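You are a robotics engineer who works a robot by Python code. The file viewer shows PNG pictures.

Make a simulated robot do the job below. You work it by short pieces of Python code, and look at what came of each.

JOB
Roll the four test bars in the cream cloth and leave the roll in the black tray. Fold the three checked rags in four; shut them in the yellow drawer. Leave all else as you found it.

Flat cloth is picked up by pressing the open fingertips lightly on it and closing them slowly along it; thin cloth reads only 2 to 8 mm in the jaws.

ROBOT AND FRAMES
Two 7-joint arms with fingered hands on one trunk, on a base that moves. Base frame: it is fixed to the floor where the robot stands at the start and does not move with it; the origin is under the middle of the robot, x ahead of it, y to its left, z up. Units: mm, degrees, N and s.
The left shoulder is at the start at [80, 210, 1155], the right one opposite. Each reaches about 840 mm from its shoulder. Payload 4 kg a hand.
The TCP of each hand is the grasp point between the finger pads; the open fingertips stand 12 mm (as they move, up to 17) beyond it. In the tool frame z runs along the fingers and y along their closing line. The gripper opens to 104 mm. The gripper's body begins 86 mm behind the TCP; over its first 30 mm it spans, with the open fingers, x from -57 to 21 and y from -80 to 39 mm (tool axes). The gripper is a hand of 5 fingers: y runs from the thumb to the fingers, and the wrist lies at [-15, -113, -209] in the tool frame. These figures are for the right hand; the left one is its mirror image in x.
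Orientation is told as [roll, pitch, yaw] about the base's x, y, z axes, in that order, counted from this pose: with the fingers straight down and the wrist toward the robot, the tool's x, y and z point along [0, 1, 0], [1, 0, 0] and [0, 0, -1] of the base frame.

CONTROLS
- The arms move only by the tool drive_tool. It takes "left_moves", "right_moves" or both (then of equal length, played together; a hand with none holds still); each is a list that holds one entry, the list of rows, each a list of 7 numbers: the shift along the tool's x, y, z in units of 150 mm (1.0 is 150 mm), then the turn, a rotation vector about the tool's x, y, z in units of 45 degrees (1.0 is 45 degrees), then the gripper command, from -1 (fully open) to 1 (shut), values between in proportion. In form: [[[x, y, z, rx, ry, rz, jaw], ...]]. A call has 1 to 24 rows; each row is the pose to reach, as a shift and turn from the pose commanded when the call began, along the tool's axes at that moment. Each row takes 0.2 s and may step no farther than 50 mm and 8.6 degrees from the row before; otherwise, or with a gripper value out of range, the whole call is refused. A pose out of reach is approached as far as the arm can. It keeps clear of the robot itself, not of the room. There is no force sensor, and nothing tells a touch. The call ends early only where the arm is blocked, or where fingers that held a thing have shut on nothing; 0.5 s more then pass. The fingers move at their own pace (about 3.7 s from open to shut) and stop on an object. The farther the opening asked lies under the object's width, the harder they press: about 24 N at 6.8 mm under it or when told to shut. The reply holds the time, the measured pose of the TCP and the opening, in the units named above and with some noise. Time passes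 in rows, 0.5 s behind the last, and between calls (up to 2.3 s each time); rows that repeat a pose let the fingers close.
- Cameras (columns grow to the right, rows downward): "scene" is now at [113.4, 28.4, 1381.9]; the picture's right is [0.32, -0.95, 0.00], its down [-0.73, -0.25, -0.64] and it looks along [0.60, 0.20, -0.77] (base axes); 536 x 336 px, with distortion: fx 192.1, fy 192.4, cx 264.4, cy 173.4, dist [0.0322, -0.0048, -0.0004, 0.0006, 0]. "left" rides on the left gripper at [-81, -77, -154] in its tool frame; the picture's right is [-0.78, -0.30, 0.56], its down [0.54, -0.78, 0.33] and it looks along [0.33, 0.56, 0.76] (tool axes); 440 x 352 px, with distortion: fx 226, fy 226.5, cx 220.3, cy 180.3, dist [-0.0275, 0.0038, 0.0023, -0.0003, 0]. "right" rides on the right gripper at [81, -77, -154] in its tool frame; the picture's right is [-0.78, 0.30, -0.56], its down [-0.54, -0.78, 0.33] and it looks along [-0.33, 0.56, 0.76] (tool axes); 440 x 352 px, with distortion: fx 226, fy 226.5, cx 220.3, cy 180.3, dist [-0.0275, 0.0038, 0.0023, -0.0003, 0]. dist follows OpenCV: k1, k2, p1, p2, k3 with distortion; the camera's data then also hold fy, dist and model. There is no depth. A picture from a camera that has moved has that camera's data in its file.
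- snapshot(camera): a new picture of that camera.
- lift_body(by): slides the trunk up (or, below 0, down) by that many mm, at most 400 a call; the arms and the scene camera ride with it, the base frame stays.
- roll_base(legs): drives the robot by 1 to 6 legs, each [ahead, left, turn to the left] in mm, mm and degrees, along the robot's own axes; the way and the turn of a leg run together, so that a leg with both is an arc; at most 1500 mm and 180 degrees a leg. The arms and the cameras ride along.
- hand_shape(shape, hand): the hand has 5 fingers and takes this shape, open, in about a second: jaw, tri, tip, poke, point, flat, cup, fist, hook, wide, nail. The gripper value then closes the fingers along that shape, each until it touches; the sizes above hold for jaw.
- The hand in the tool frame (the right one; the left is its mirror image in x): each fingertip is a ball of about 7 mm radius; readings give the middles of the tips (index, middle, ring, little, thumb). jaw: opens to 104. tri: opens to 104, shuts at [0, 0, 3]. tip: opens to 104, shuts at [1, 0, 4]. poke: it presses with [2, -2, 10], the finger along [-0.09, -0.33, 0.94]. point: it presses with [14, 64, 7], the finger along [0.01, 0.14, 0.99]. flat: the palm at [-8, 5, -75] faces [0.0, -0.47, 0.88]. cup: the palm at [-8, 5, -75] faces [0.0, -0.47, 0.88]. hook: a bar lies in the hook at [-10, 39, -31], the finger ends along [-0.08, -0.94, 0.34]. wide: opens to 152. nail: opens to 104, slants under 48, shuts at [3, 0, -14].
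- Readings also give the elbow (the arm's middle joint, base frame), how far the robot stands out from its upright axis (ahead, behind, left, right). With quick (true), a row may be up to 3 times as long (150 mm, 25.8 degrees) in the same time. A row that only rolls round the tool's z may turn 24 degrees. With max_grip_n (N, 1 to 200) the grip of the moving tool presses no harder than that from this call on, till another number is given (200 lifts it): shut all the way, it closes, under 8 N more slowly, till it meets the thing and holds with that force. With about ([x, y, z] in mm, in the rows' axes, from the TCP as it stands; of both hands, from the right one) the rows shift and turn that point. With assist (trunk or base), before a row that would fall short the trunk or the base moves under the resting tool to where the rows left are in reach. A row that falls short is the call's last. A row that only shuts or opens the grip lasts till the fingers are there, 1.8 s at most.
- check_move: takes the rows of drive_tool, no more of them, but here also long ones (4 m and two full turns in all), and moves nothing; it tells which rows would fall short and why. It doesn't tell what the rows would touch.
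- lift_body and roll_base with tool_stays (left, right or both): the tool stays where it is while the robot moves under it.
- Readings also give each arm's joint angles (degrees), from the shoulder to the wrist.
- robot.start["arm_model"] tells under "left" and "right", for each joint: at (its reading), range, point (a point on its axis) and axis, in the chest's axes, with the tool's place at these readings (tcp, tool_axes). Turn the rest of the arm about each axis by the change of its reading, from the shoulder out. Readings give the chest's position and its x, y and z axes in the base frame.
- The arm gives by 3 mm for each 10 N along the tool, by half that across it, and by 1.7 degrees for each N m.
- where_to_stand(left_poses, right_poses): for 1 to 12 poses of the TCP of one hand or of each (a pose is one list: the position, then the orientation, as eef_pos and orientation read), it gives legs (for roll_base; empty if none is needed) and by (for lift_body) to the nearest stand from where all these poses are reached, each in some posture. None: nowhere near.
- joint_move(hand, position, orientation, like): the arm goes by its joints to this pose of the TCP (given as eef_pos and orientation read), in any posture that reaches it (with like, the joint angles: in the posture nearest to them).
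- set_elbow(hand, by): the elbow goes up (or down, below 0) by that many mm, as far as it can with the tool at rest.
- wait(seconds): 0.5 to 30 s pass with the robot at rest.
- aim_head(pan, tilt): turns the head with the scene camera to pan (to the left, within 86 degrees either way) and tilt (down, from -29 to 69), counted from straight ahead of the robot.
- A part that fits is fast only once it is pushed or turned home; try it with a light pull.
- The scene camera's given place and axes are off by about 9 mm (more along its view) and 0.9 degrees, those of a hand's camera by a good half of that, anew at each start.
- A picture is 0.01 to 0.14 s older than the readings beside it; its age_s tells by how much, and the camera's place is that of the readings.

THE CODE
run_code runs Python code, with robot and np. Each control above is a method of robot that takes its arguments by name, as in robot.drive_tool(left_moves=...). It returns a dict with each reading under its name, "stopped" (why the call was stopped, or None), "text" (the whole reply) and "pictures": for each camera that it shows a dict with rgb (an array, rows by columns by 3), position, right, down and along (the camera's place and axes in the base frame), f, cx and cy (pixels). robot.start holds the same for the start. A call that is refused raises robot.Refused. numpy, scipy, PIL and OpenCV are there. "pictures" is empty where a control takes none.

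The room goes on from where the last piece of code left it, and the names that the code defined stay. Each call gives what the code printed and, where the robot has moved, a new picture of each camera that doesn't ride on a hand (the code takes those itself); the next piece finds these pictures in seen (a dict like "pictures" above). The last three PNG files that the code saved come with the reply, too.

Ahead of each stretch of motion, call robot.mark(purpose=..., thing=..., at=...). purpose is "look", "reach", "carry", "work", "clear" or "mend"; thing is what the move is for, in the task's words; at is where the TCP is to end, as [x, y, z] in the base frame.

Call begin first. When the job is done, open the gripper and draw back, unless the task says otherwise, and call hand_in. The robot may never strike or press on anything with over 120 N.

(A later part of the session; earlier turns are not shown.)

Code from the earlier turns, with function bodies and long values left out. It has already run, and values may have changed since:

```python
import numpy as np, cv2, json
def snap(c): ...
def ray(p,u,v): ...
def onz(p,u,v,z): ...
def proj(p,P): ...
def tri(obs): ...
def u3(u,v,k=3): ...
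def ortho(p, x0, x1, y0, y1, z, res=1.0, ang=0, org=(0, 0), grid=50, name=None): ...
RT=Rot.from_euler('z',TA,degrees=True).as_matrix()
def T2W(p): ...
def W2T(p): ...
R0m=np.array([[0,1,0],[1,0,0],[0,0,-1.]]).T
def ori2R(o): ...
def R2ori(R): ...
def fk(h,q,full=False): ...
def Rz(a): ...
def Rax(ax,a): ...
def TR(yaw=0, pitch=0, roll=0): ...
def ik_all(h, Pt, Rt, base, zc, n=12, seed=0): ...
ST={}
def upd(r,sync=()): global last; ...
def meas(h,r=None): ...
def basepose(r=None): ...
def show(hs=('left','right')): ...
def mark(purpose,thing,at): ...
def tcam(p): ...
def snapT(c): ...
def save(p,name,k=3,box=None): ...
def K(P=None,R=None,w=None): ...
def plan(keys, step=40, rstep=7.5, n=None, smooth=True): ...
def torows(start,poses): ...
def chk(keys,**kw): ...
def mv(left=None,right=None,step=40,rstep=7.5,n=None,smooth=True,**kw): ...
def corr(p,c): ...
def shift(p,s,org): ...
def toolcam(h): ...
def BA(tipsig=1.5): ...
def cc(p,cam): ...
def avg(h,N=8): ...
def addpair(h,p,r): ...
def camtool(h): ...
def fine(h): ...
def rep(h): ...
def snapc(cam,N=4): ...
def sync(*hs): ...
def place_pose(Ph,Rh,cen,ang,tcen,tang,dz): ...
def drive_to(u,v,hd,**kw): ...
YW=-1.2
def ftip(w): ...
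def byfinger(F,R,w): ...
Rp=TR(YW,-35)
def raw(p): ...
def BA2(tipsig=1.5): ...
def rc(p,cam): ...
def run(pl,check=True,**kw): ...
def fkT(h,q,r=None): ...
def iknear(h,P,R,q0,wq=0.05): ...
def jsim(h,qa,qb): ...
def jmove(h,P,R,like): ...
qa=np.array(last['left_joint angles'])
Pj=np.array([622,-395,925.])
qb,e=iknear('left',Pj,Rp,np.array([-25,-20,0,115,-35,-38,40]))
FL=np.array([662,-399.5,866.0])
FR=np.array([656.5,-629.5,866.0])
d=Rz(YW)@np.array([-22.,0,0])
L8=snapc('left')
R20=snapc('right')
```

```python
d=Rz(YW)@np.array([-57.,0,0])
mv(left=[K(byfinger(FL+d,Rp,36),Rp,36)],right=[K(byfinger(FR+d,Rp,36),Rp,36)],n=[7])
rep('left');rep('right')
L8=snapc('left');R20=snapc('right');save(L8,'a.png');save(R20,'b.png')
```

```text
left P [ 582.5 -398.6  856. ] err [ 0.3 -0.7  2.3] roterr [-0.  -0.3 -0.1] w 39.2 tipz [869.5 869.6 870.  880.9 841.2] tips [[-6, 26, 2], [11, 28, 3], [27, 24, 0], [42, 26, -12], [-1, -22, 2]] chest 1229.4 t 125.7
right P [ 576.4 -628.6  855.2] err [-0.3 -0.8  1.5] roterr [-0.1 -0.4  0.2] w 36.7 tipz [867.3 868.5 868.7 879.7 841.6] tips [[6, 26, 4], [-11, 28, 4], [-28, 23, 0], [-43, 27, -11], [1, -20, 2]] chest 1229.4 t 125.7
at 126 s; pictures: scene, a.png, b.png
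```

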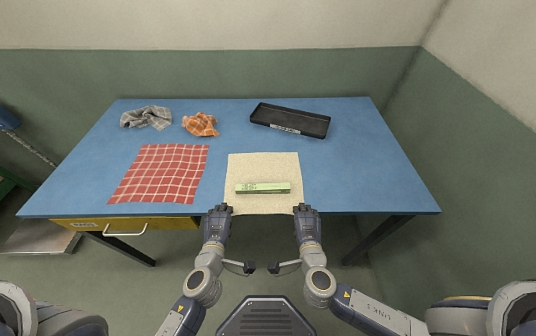

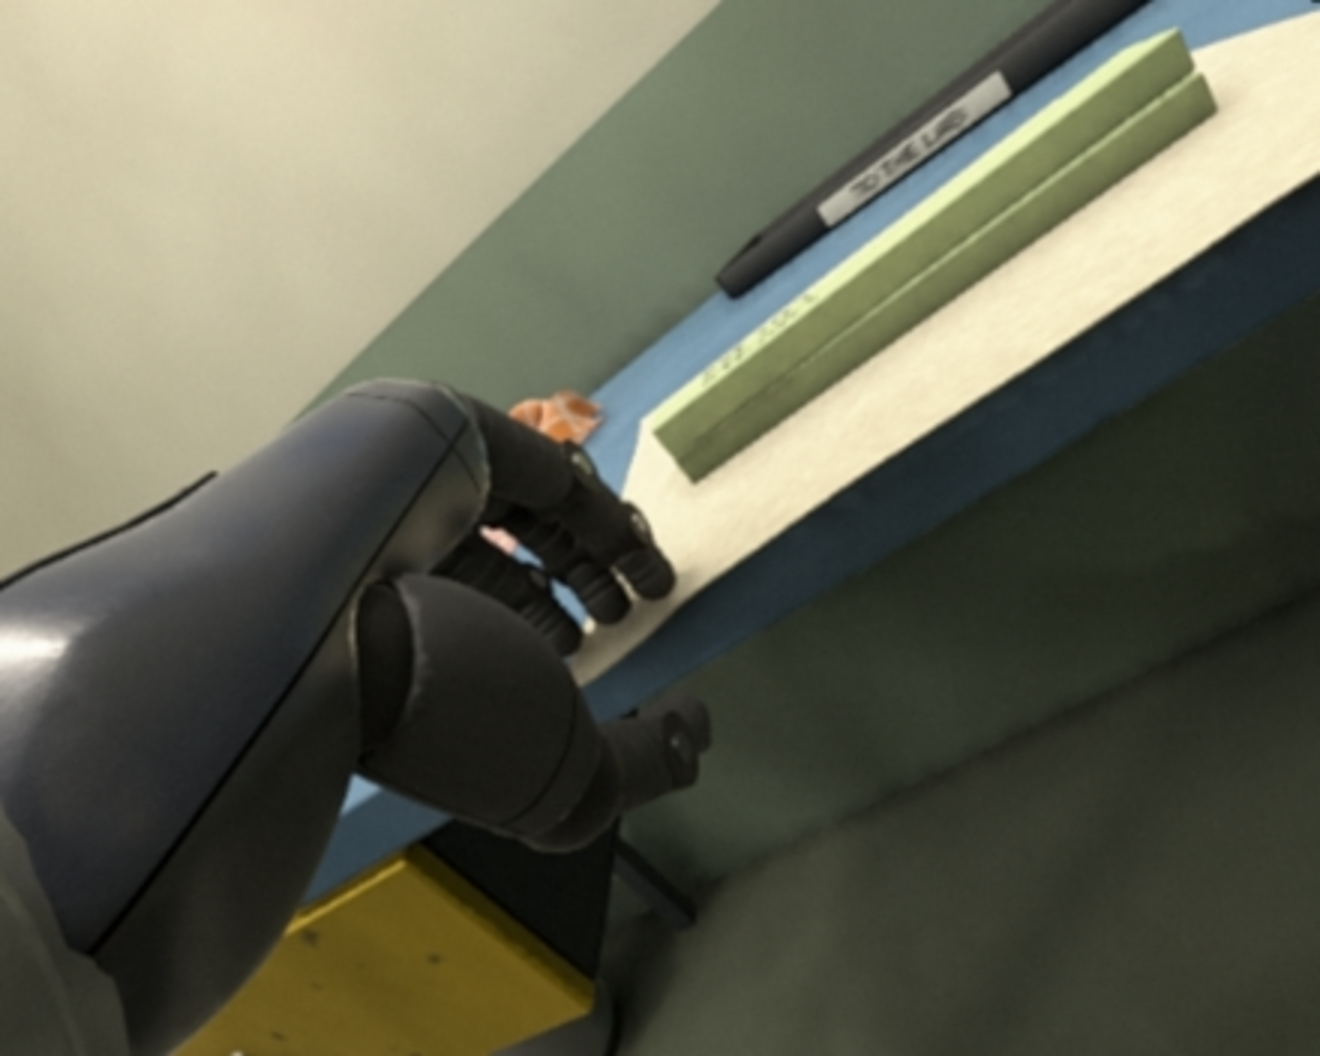

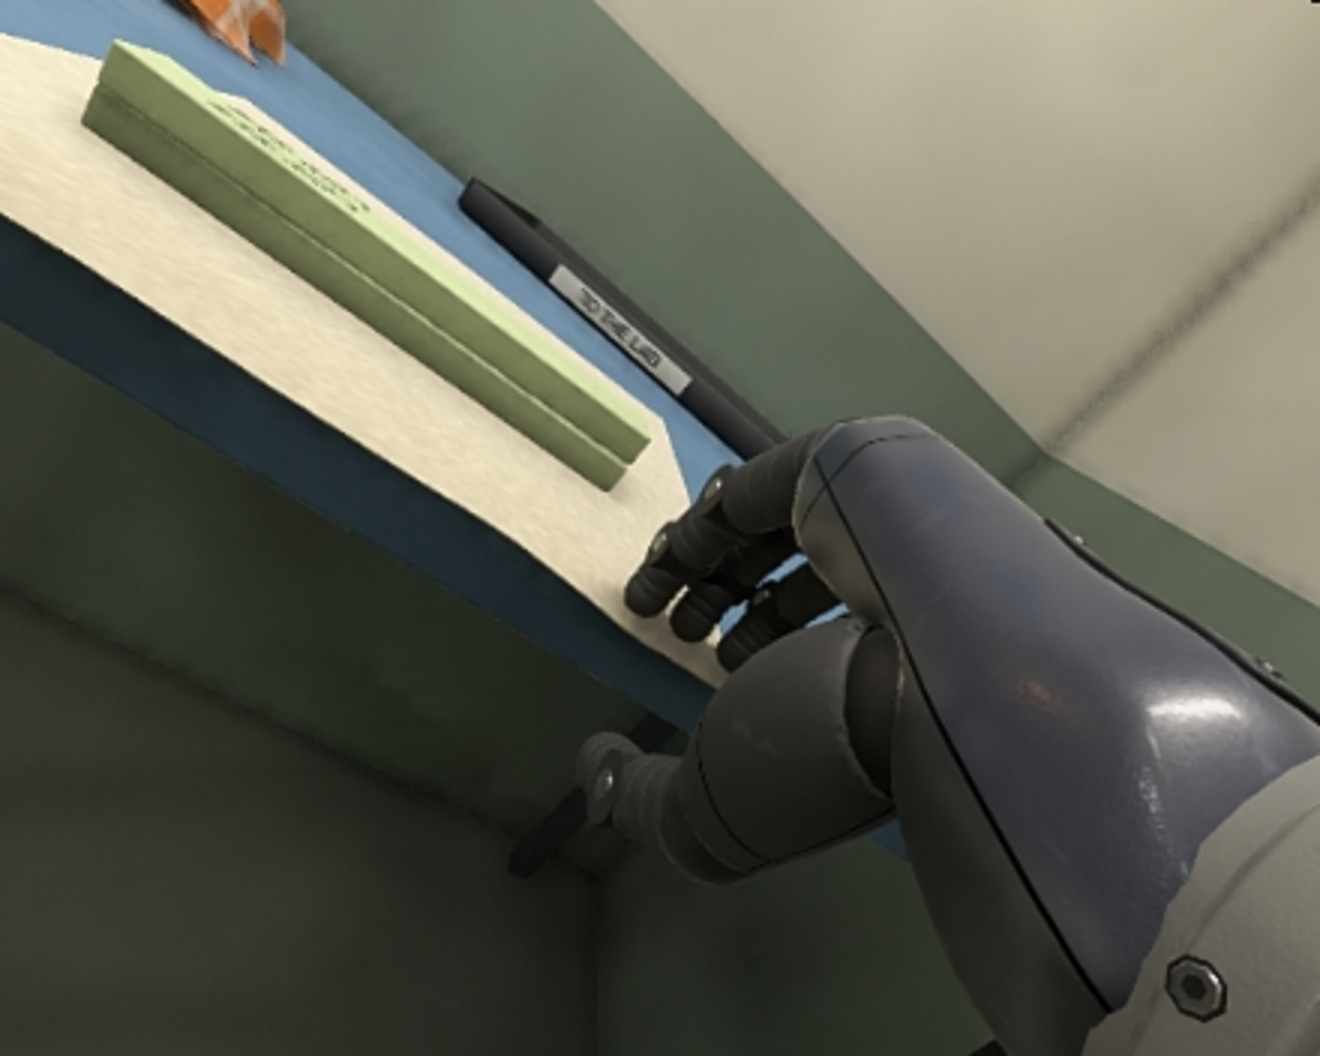

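```python
e=np.array([-2,0,1.5]);e2=np.array([-2,0,4])
mv(left=[K(byfinger(FL+d+e,Rp,12),Rp,12),K(byfinger(FL+d+e2,Rp,0),Rp,0),K()],right=[K(byfinger(FR+d+e,Rp,12),Rp,12),K(byfinger(FR+d+e2,Rp,0),Rp,0),K()],n=[5,2,1],max_grip_n=15)
rep('left');rep('right')
L9=snapc('left');R21=snapc('right');save(L9,'a.png');save(R21,'b.png')
```

```text
left P [ 594.9 -398.3  868.3] err [-0.  -0.1  0.3] roterr [-0.  -0.1 -0.1] w 0.0 tipz [867.  864.8 867.7 879.7 861.6] tips [[-7, 4, 4], [10, 1, 5], [27, 0, 1], [43, 2, -13], [0, -6, 4]] chest 1229.7 t 128.3
right P [ 589.1 -628.5  868.2] err [-0.3 -0.4  0.1] roterr [-0.1 -0.1  0.3] w 0.0 tipz [866.1 865.4 867.5 879.3 862. ] tips [[7, 3, 4], [-11, 1, 4], [-28, 1, 1], [-42, 2, -12], [-1, -5, 4]] chest 1229.7 t 128.3
at 129 s; pictures: scene, a.png, b.png
```

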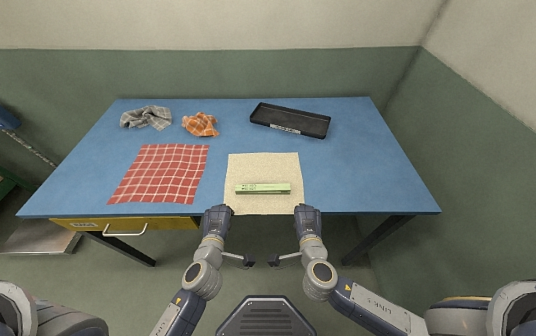

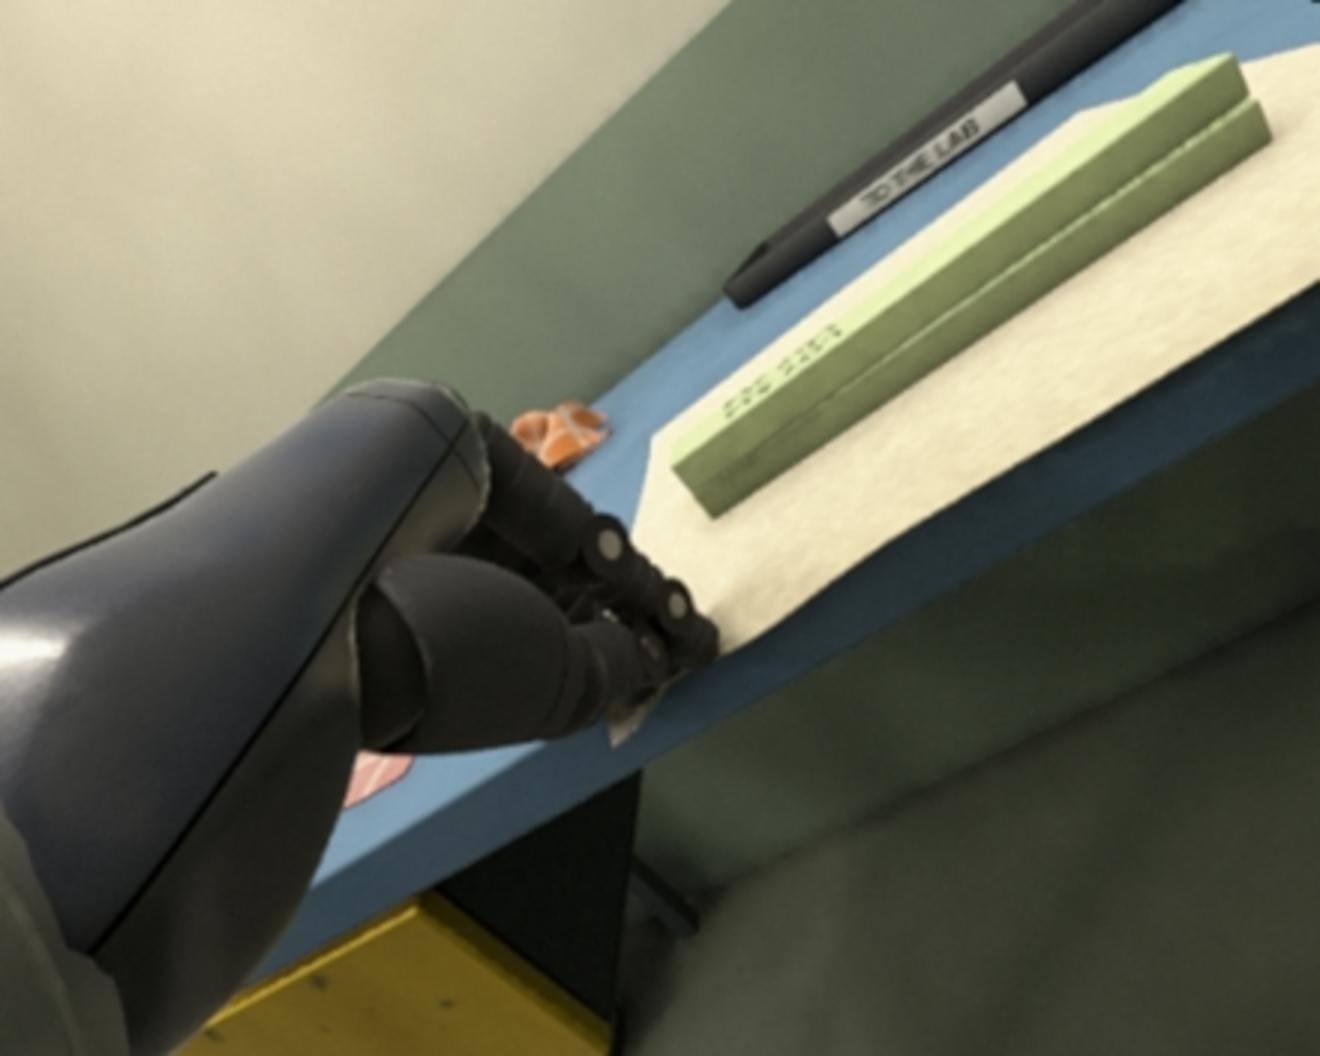

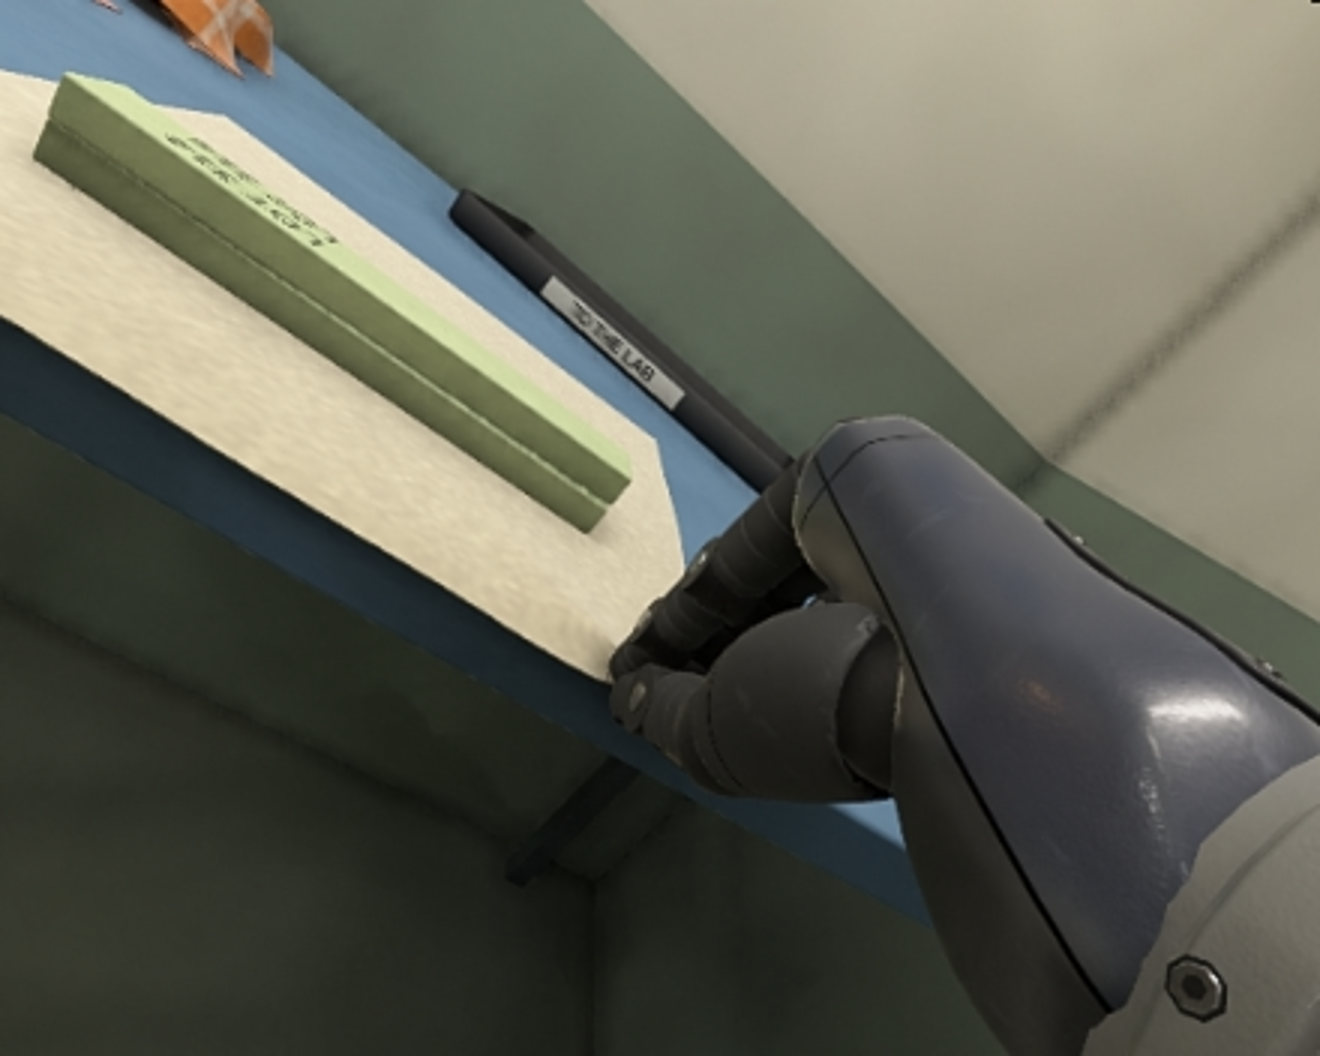

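```python
PL0,PR0=ST['left'][0].copy(),ST['right'][0].copy()
dd=Rz(YW)@np.array([7,0,22.])
mv(left=[K(PL0+dd)],right=[K(PR0+dd)],n=[4])
rep('left');rep('right')
L9=snapc('left');R21=snapc('right');save(L9,'a.png');save(R21,'b.png')
```

```text
left P [ 602.4 -398.7  890.3] err [ 0.5 -0.4  0.3] roterr [-0.  -0.1 -0.1] w 0.0 tipz [888.1 888.4 891.5 902.8 891.8] tips [[-6, 2, 4], [11, 3, 5], [28, 3, 0], [43, 5, -12], [2, 3, 0]] chest 1229.7 t 130.2
right P [ 596.3 -628.   890.6] err [-0.1  0.3  0.5] roterr [-0.1 -0.1  0.3] w 0.0 tipz [890.1 887.8 889.9 900.7 886.8] tips [[2, 5, 4], [-11, 1, 4], [-28, 1, 1], [-42, 1, -12], [-2, -3, 3]] chest 1229.7 t 130.2
at 131 s; pictures: scene, a.png, b.png
```

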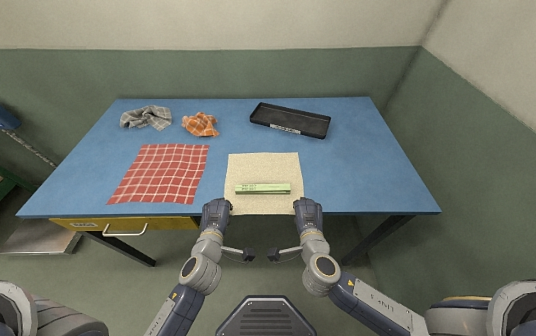

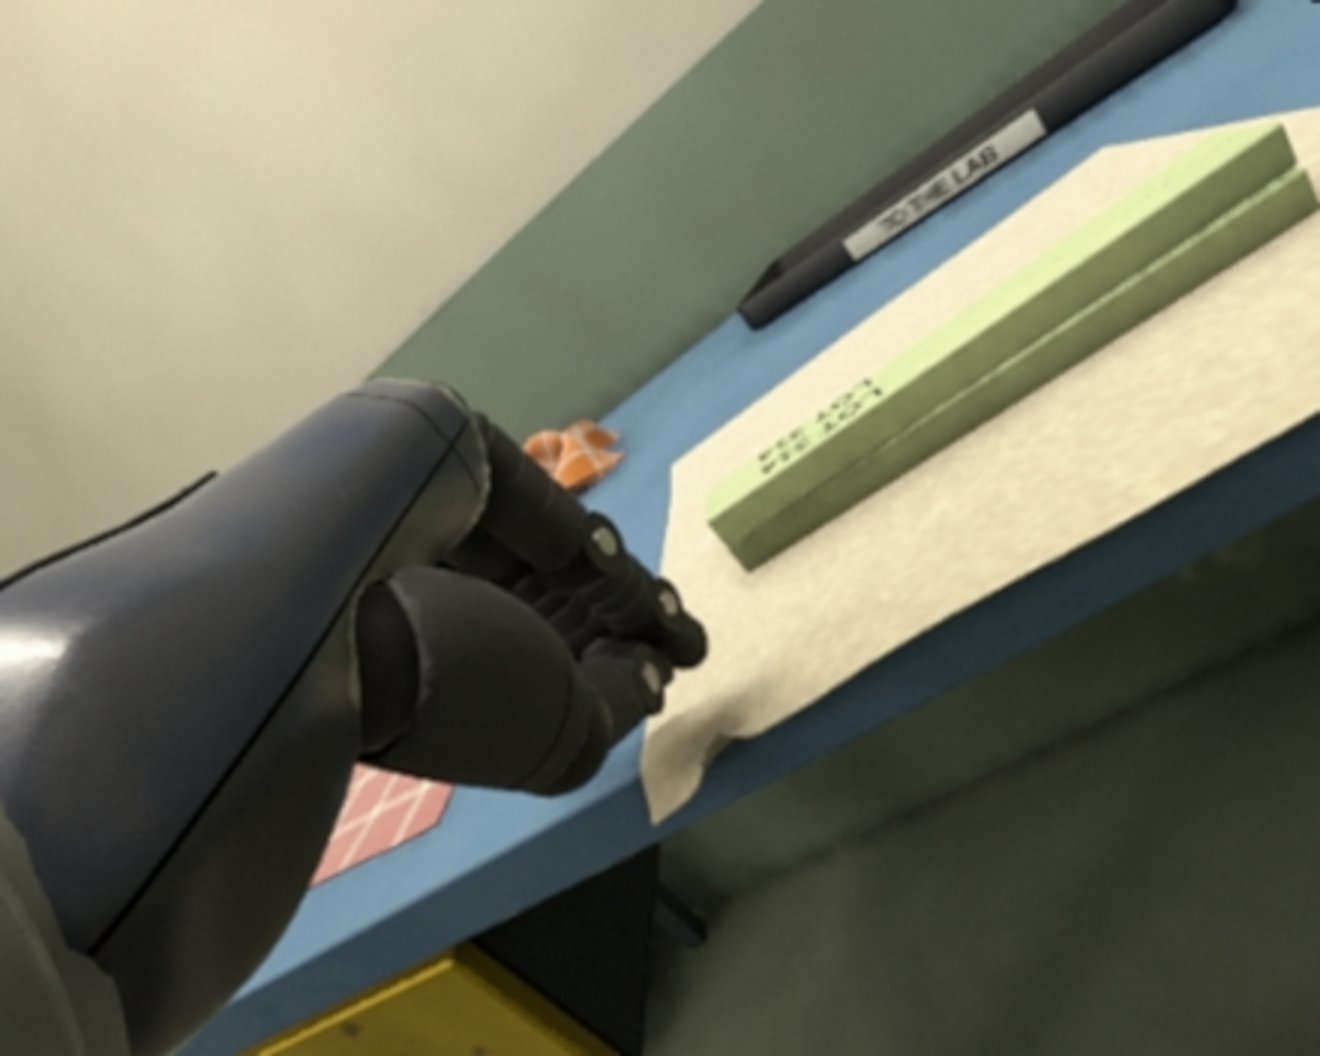

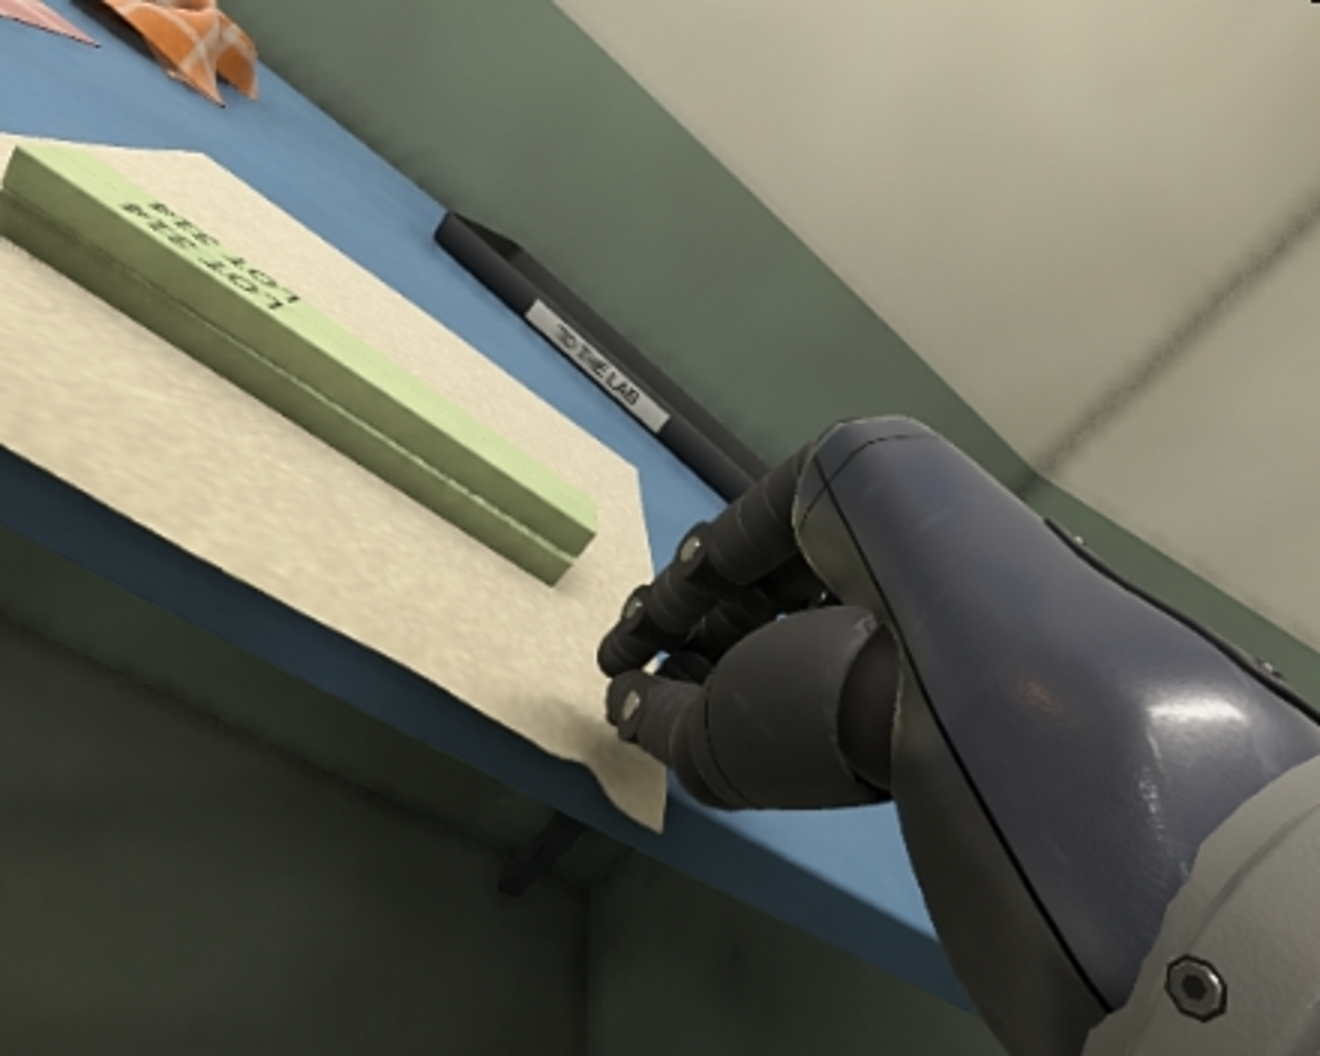

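```python
L9=snapc('left',8);R21=snapc('right',8)
save(L9,'a.png',10,(180,180,300,290));save(R21,'b.png',10,(140,190,260,300))
print([onz(L9,*u3(*uv),860.5).round(1) for uv in [(790,716),(900,650),(1100,535),(1319,411)]])
print([onz(R21,*u3(*uv),860.5).round(1) for uv in [(0,442),(200,556),(400,663),(540,748)]])
print('bars',onz(L9,*u3(750,571),861).round(1),onz(L9,*u3(1319,207),861).round(1),onz(R21,*u3(554,586),861).round(1))
print('table edge',[onz(L9,*u3(*uv),860).round(1) for uv in [(400,912),(600,793)]],[onz(R21,*u3(*uv),860).round(1) for uv in [(700,818),(900,922)]])
```

```text
[array([ 591.6, -420.6,  860.5]), array([ 593. , -453. ,  860.5]), array([ 593.3, -504. ,  860.5]), array([ 592.8, -550.8,  860.5])]
[array([ 594.8, -477.1,  860.5]), array([ 593. , -521.4,  860.5]), array([ 593. , -572.9,  860.5]), array([ 589.1, -616.1,  860.5])]
bars [ 677.4 -414.6  861. ] [ 672.5 -613.7  861. ] [ 673.1 -614.6  861. ]
table edge [array([ 602.5, -260. ,  860. ]), array([ 604.7, -352.5,  860. ])] [array([ 595. , -675.4,  860. ]), array([ 595.3, -771.8,  860. ])]
at 131 s; pictures: a.png, b.png
```

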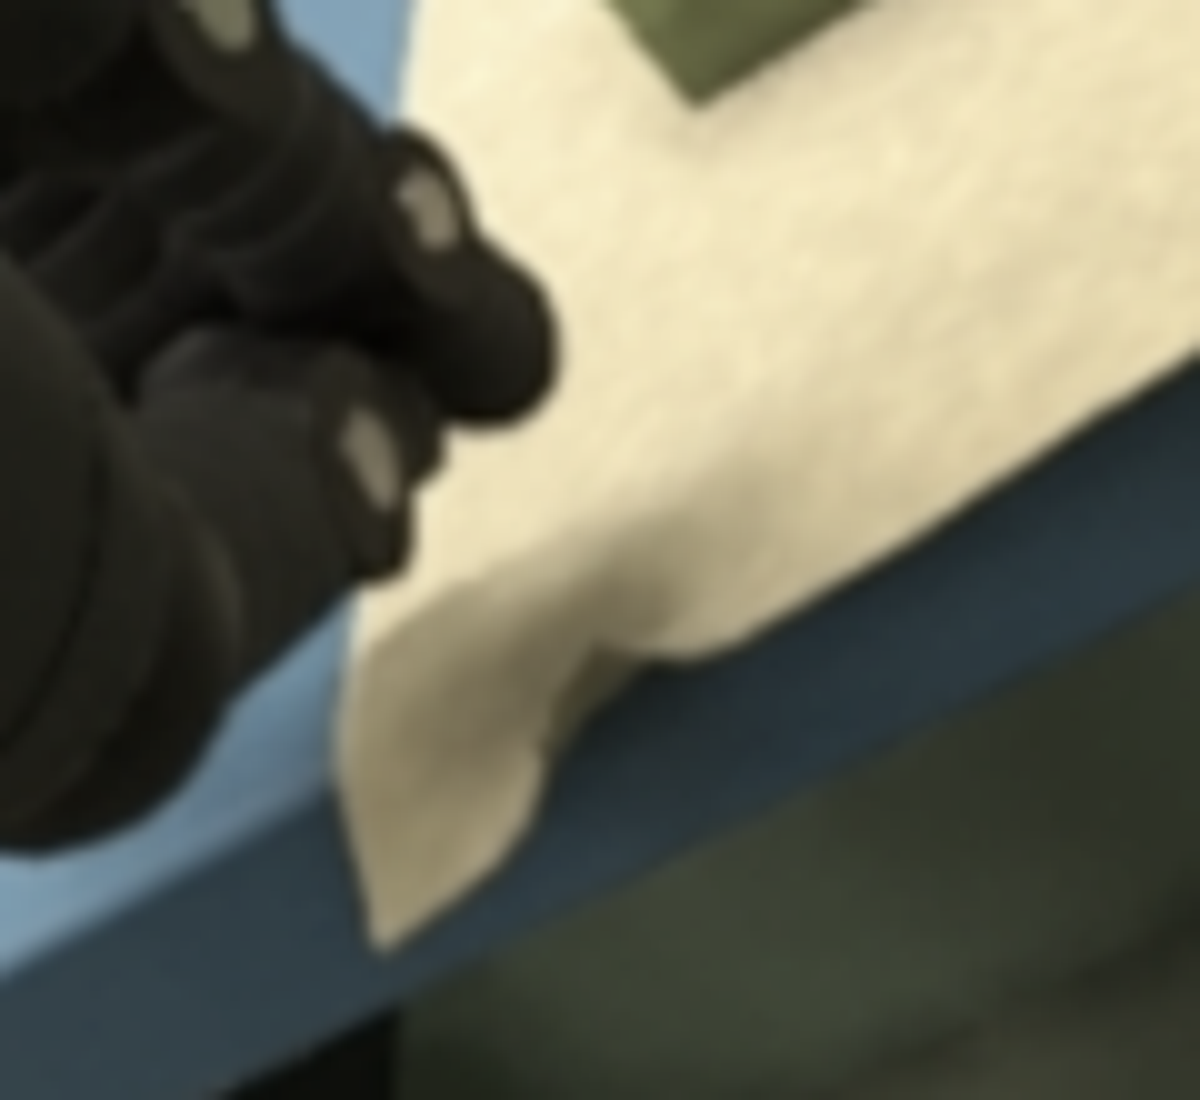

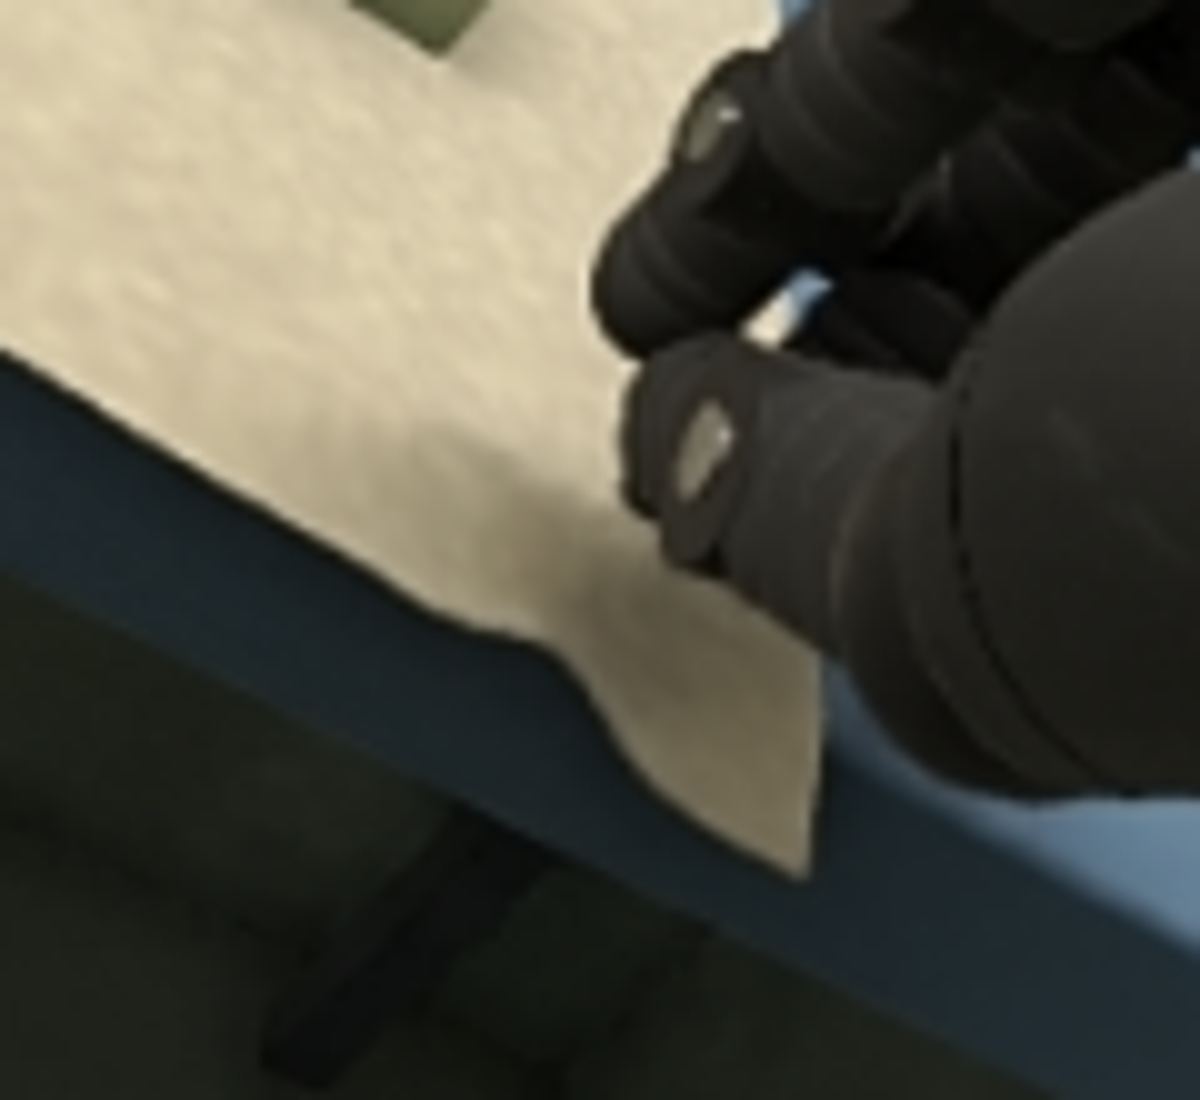

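```python
sync('left','right')
vL,vR=-437,-592
def RL(p,y=12,r=0): return Rz(YW)@Rax([1,0,0],-r)@Rz(-y)@Rax([0,1,0],p)@R0m
def RR(p,y=12,r=0): return Rz(YW)@Rax([1,0,0],r)@Rz(y)@Rax([0,1,0],p)@R0m
def both(uL,uR,z,p,w,y=12,r=0,vl=None,vr=None,f=byfinger):
    vl=vL if vl is None else vl;vr=vR if vr is None else vr
    return K(f((uL,vl,z),RL(p,y,r),w),RL(p,y,r),w),K(f((uR,vr,z),RR(p,y,r),w),RR(p,y,r),w)
def mv2(seq,**kw): return mv(left=[s[0] for s in seq],right=[s[1] for s in seq],**kw)
def chk2(seq,**kw): return chk({'left':[s[0] for s in seq],'right':[s[1] for s in seq]},**kw)
print(RR(0,0,12)[:,2].round(2),RL(0,0,12)[:,2].round(2))
seq=[both(602,598,905,-45,30,6,vl=-418,vr=-611),both(620,617,880,-55,60),both(622,619,865.2,-55,60),both(606,602,865.2,-55,48)]
chk2(seq+[both(601,597,870,-55,0),both(650,647,925,-15,0,12,8),both(700,697,897,10,0,12,12)],n=[6,6,3,4,5,8,8]);
mark('mend','near edge of the cream cloth, second try',seq[-1][1][0])
mv2(seq,n=[6,6,3,4])
rep('left');rep('right');show()
L9=snapc('left');R21=snapc('right');save(L9,'a.png');save(R21,'b.png')
```

```text
[ 0.    0.21 -0.98] [-0.   -0.21 -0.98]
40 rows: every row is in reach
left fingertips at the last pose, as now bent (base frame): [[790.0, -225.0, 899.0], [789.0, -205.0, 896.0], [791.0, -190.0, 895.0], [793.0, -172.0, 903.0], [790.0, -214.0, 902.0]]
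right fingertips at the last pose, as now bent (base frame): [[834.0, -363.0, 898.0], [841.0, -379.0, 894.0], [848.0, -393.0, 894.0], [859.0, -406.0, 904.0], [828.0, -374.0, 899.0]]
left P [ 585.5 -431.9  843.5] err [-0.1  0.3  1.8] roterr [ 0.  -0.1  0.1] w 48.4 tipz [868.7 867.7 868.7 878.3 816.8] tips [[-6, 33, 3], [11, 33, 4], [27, 32, 1], [43, 34, -12], [0, -30, 3]] chest 1230.1 t 135.2
right P [ 581.5 -596.6  842.7] err [ 0.1 -0.7  1. ] roterr [-0.1 -0.4  0.1] w 47.3 tipz [866.4 867.  868.2 876.6 816.4] tips [[6, 32, 4], [-11, 32, 4], [-27, 31, 0], [-43, 33, -12], [1, -30, 2]] chest 1230.1 t 135.2
t 135.2 base [ 185.5 -511.3   -0.9] chest z 1230.1
left P [ 585.6 -431.7  842.8] ori [  0.1 -55.1 -13.1] err [-0.   0.5  1.1] w 48.4 q [-44.3, -31.0, 5.0, 94.9, -130.7, -38.1, 139.3] elb [ 144. -185.  983.]
right P [ 582.4 -596.5  842.5] ori [ -0.3 -55.3  11.2] err [ 1.1 -0.6  0.8] w 47.3 q [-88.4, -34.1, 18.7, 94.1, -98.5, -61.2, 123.8] elb [ 246. -909.  992.]
at 136 s; pictures: scene, a.png, b.png
```

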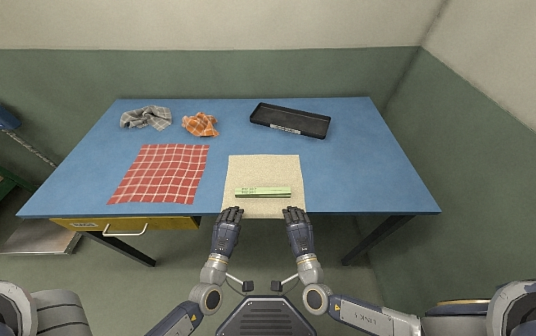

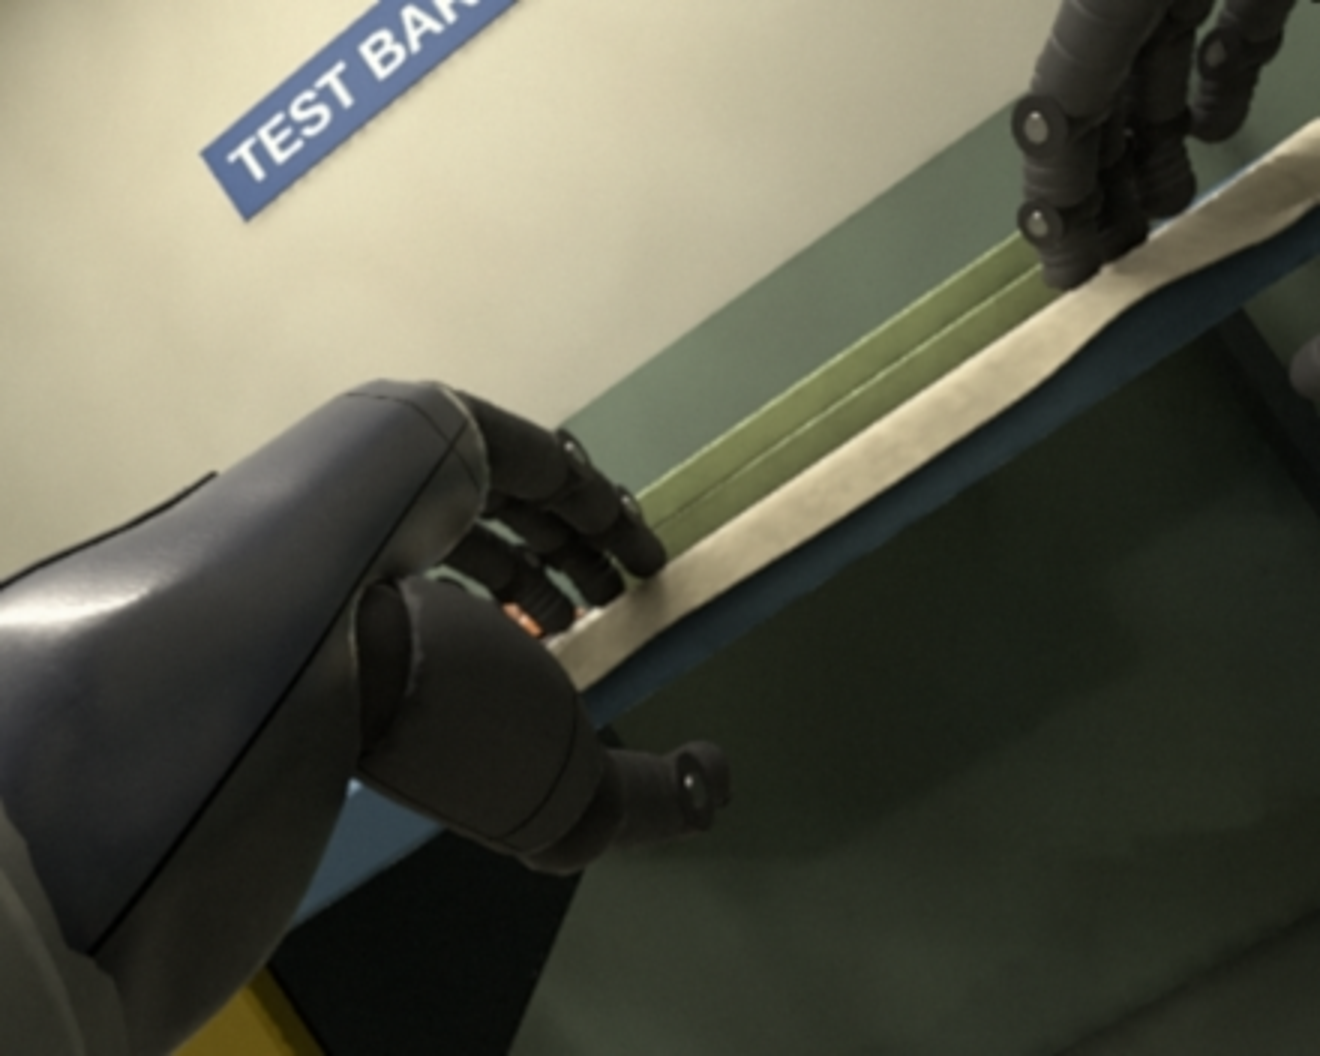

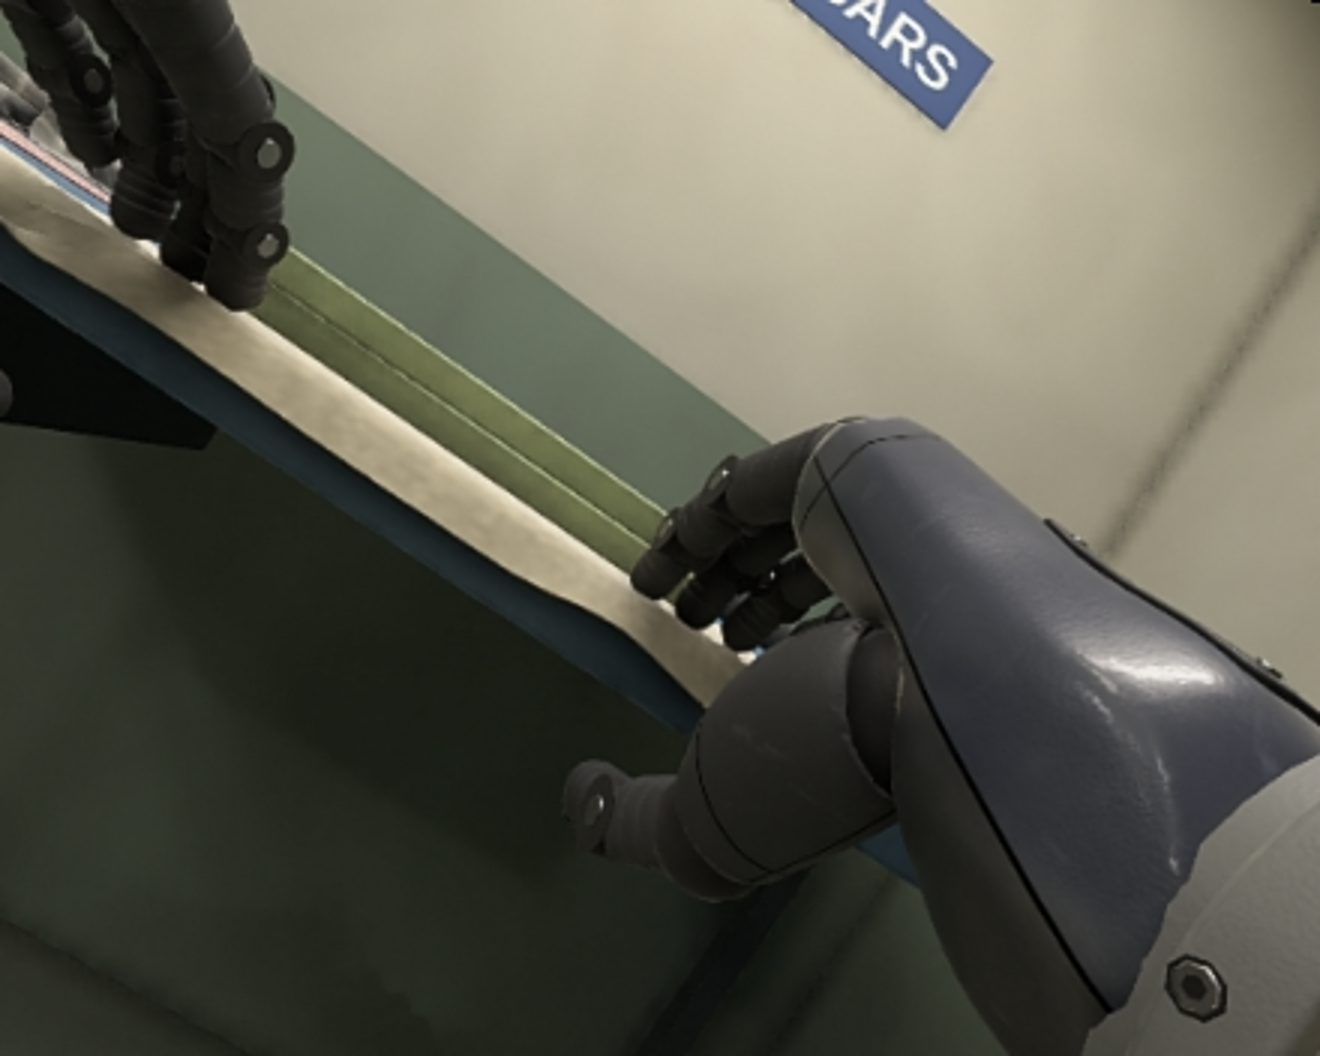

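```python
S7=snapc('scene');save(S7,'c.png',10,(205,170,325,240))
for z in (860,852,846,840): print(z,onz(L9,*u3(850,513),z).round(1),onz(R21,*u3(350,468),z).round(1))
mark('work','near edge of the cream cloth',(595,-593,866))
seq=[both(607,603,870,-55,48),both(620,616,870,-55,38),both(611,607,870,-55,20)]
mv2(seq,n=[1,3,4])
rep('left');rep('right')
L9=snapc('left');R21=snapc('right');save(L9,'a.png');save(R21,'b.png')
```

```text
860 [ 443.3 -475.4  860. ] [ 482.6 -530.4  860. ]
852 [ 525.9 -487.3  852. ] [ 540.4 -514.3  852. ]
846 [ 587.8 -496.2  846. ] [ 583.8 -502.3  846. ]
840 [ 649.8 -505.   840. ] [ 627.2 -490.2  840. ]
left P [ 598.3 -434.3  859.8] err [-0.1 -0.2  1.9] roterr [ 0.  -0.1  0.1] w 23.8 tipz [870.7 872.8 872.  881.4 846. ] tips [[-6, 16, 5], [11, 18, 4], [28, 15, 0], [41, 18, -12], [0, -16, 2]] chest 1230.1 t 137.7
right P [ 594.2 -594.8  857.2] err [-0.1 -0.4 -0.8] roterr [-0.2 -0.1  0.2] w 20.9 tipz [868.6 869.9 870.5 879.1 842.1] tips [[6, 17, 4], [-10, 18, 4], [-27, 16, 0], [-43, 18, -12], [-1, -17, 2]] chest 1230.1 t 137.7
at 139 s; pictures: scene, c.png, a.png, b.png
```

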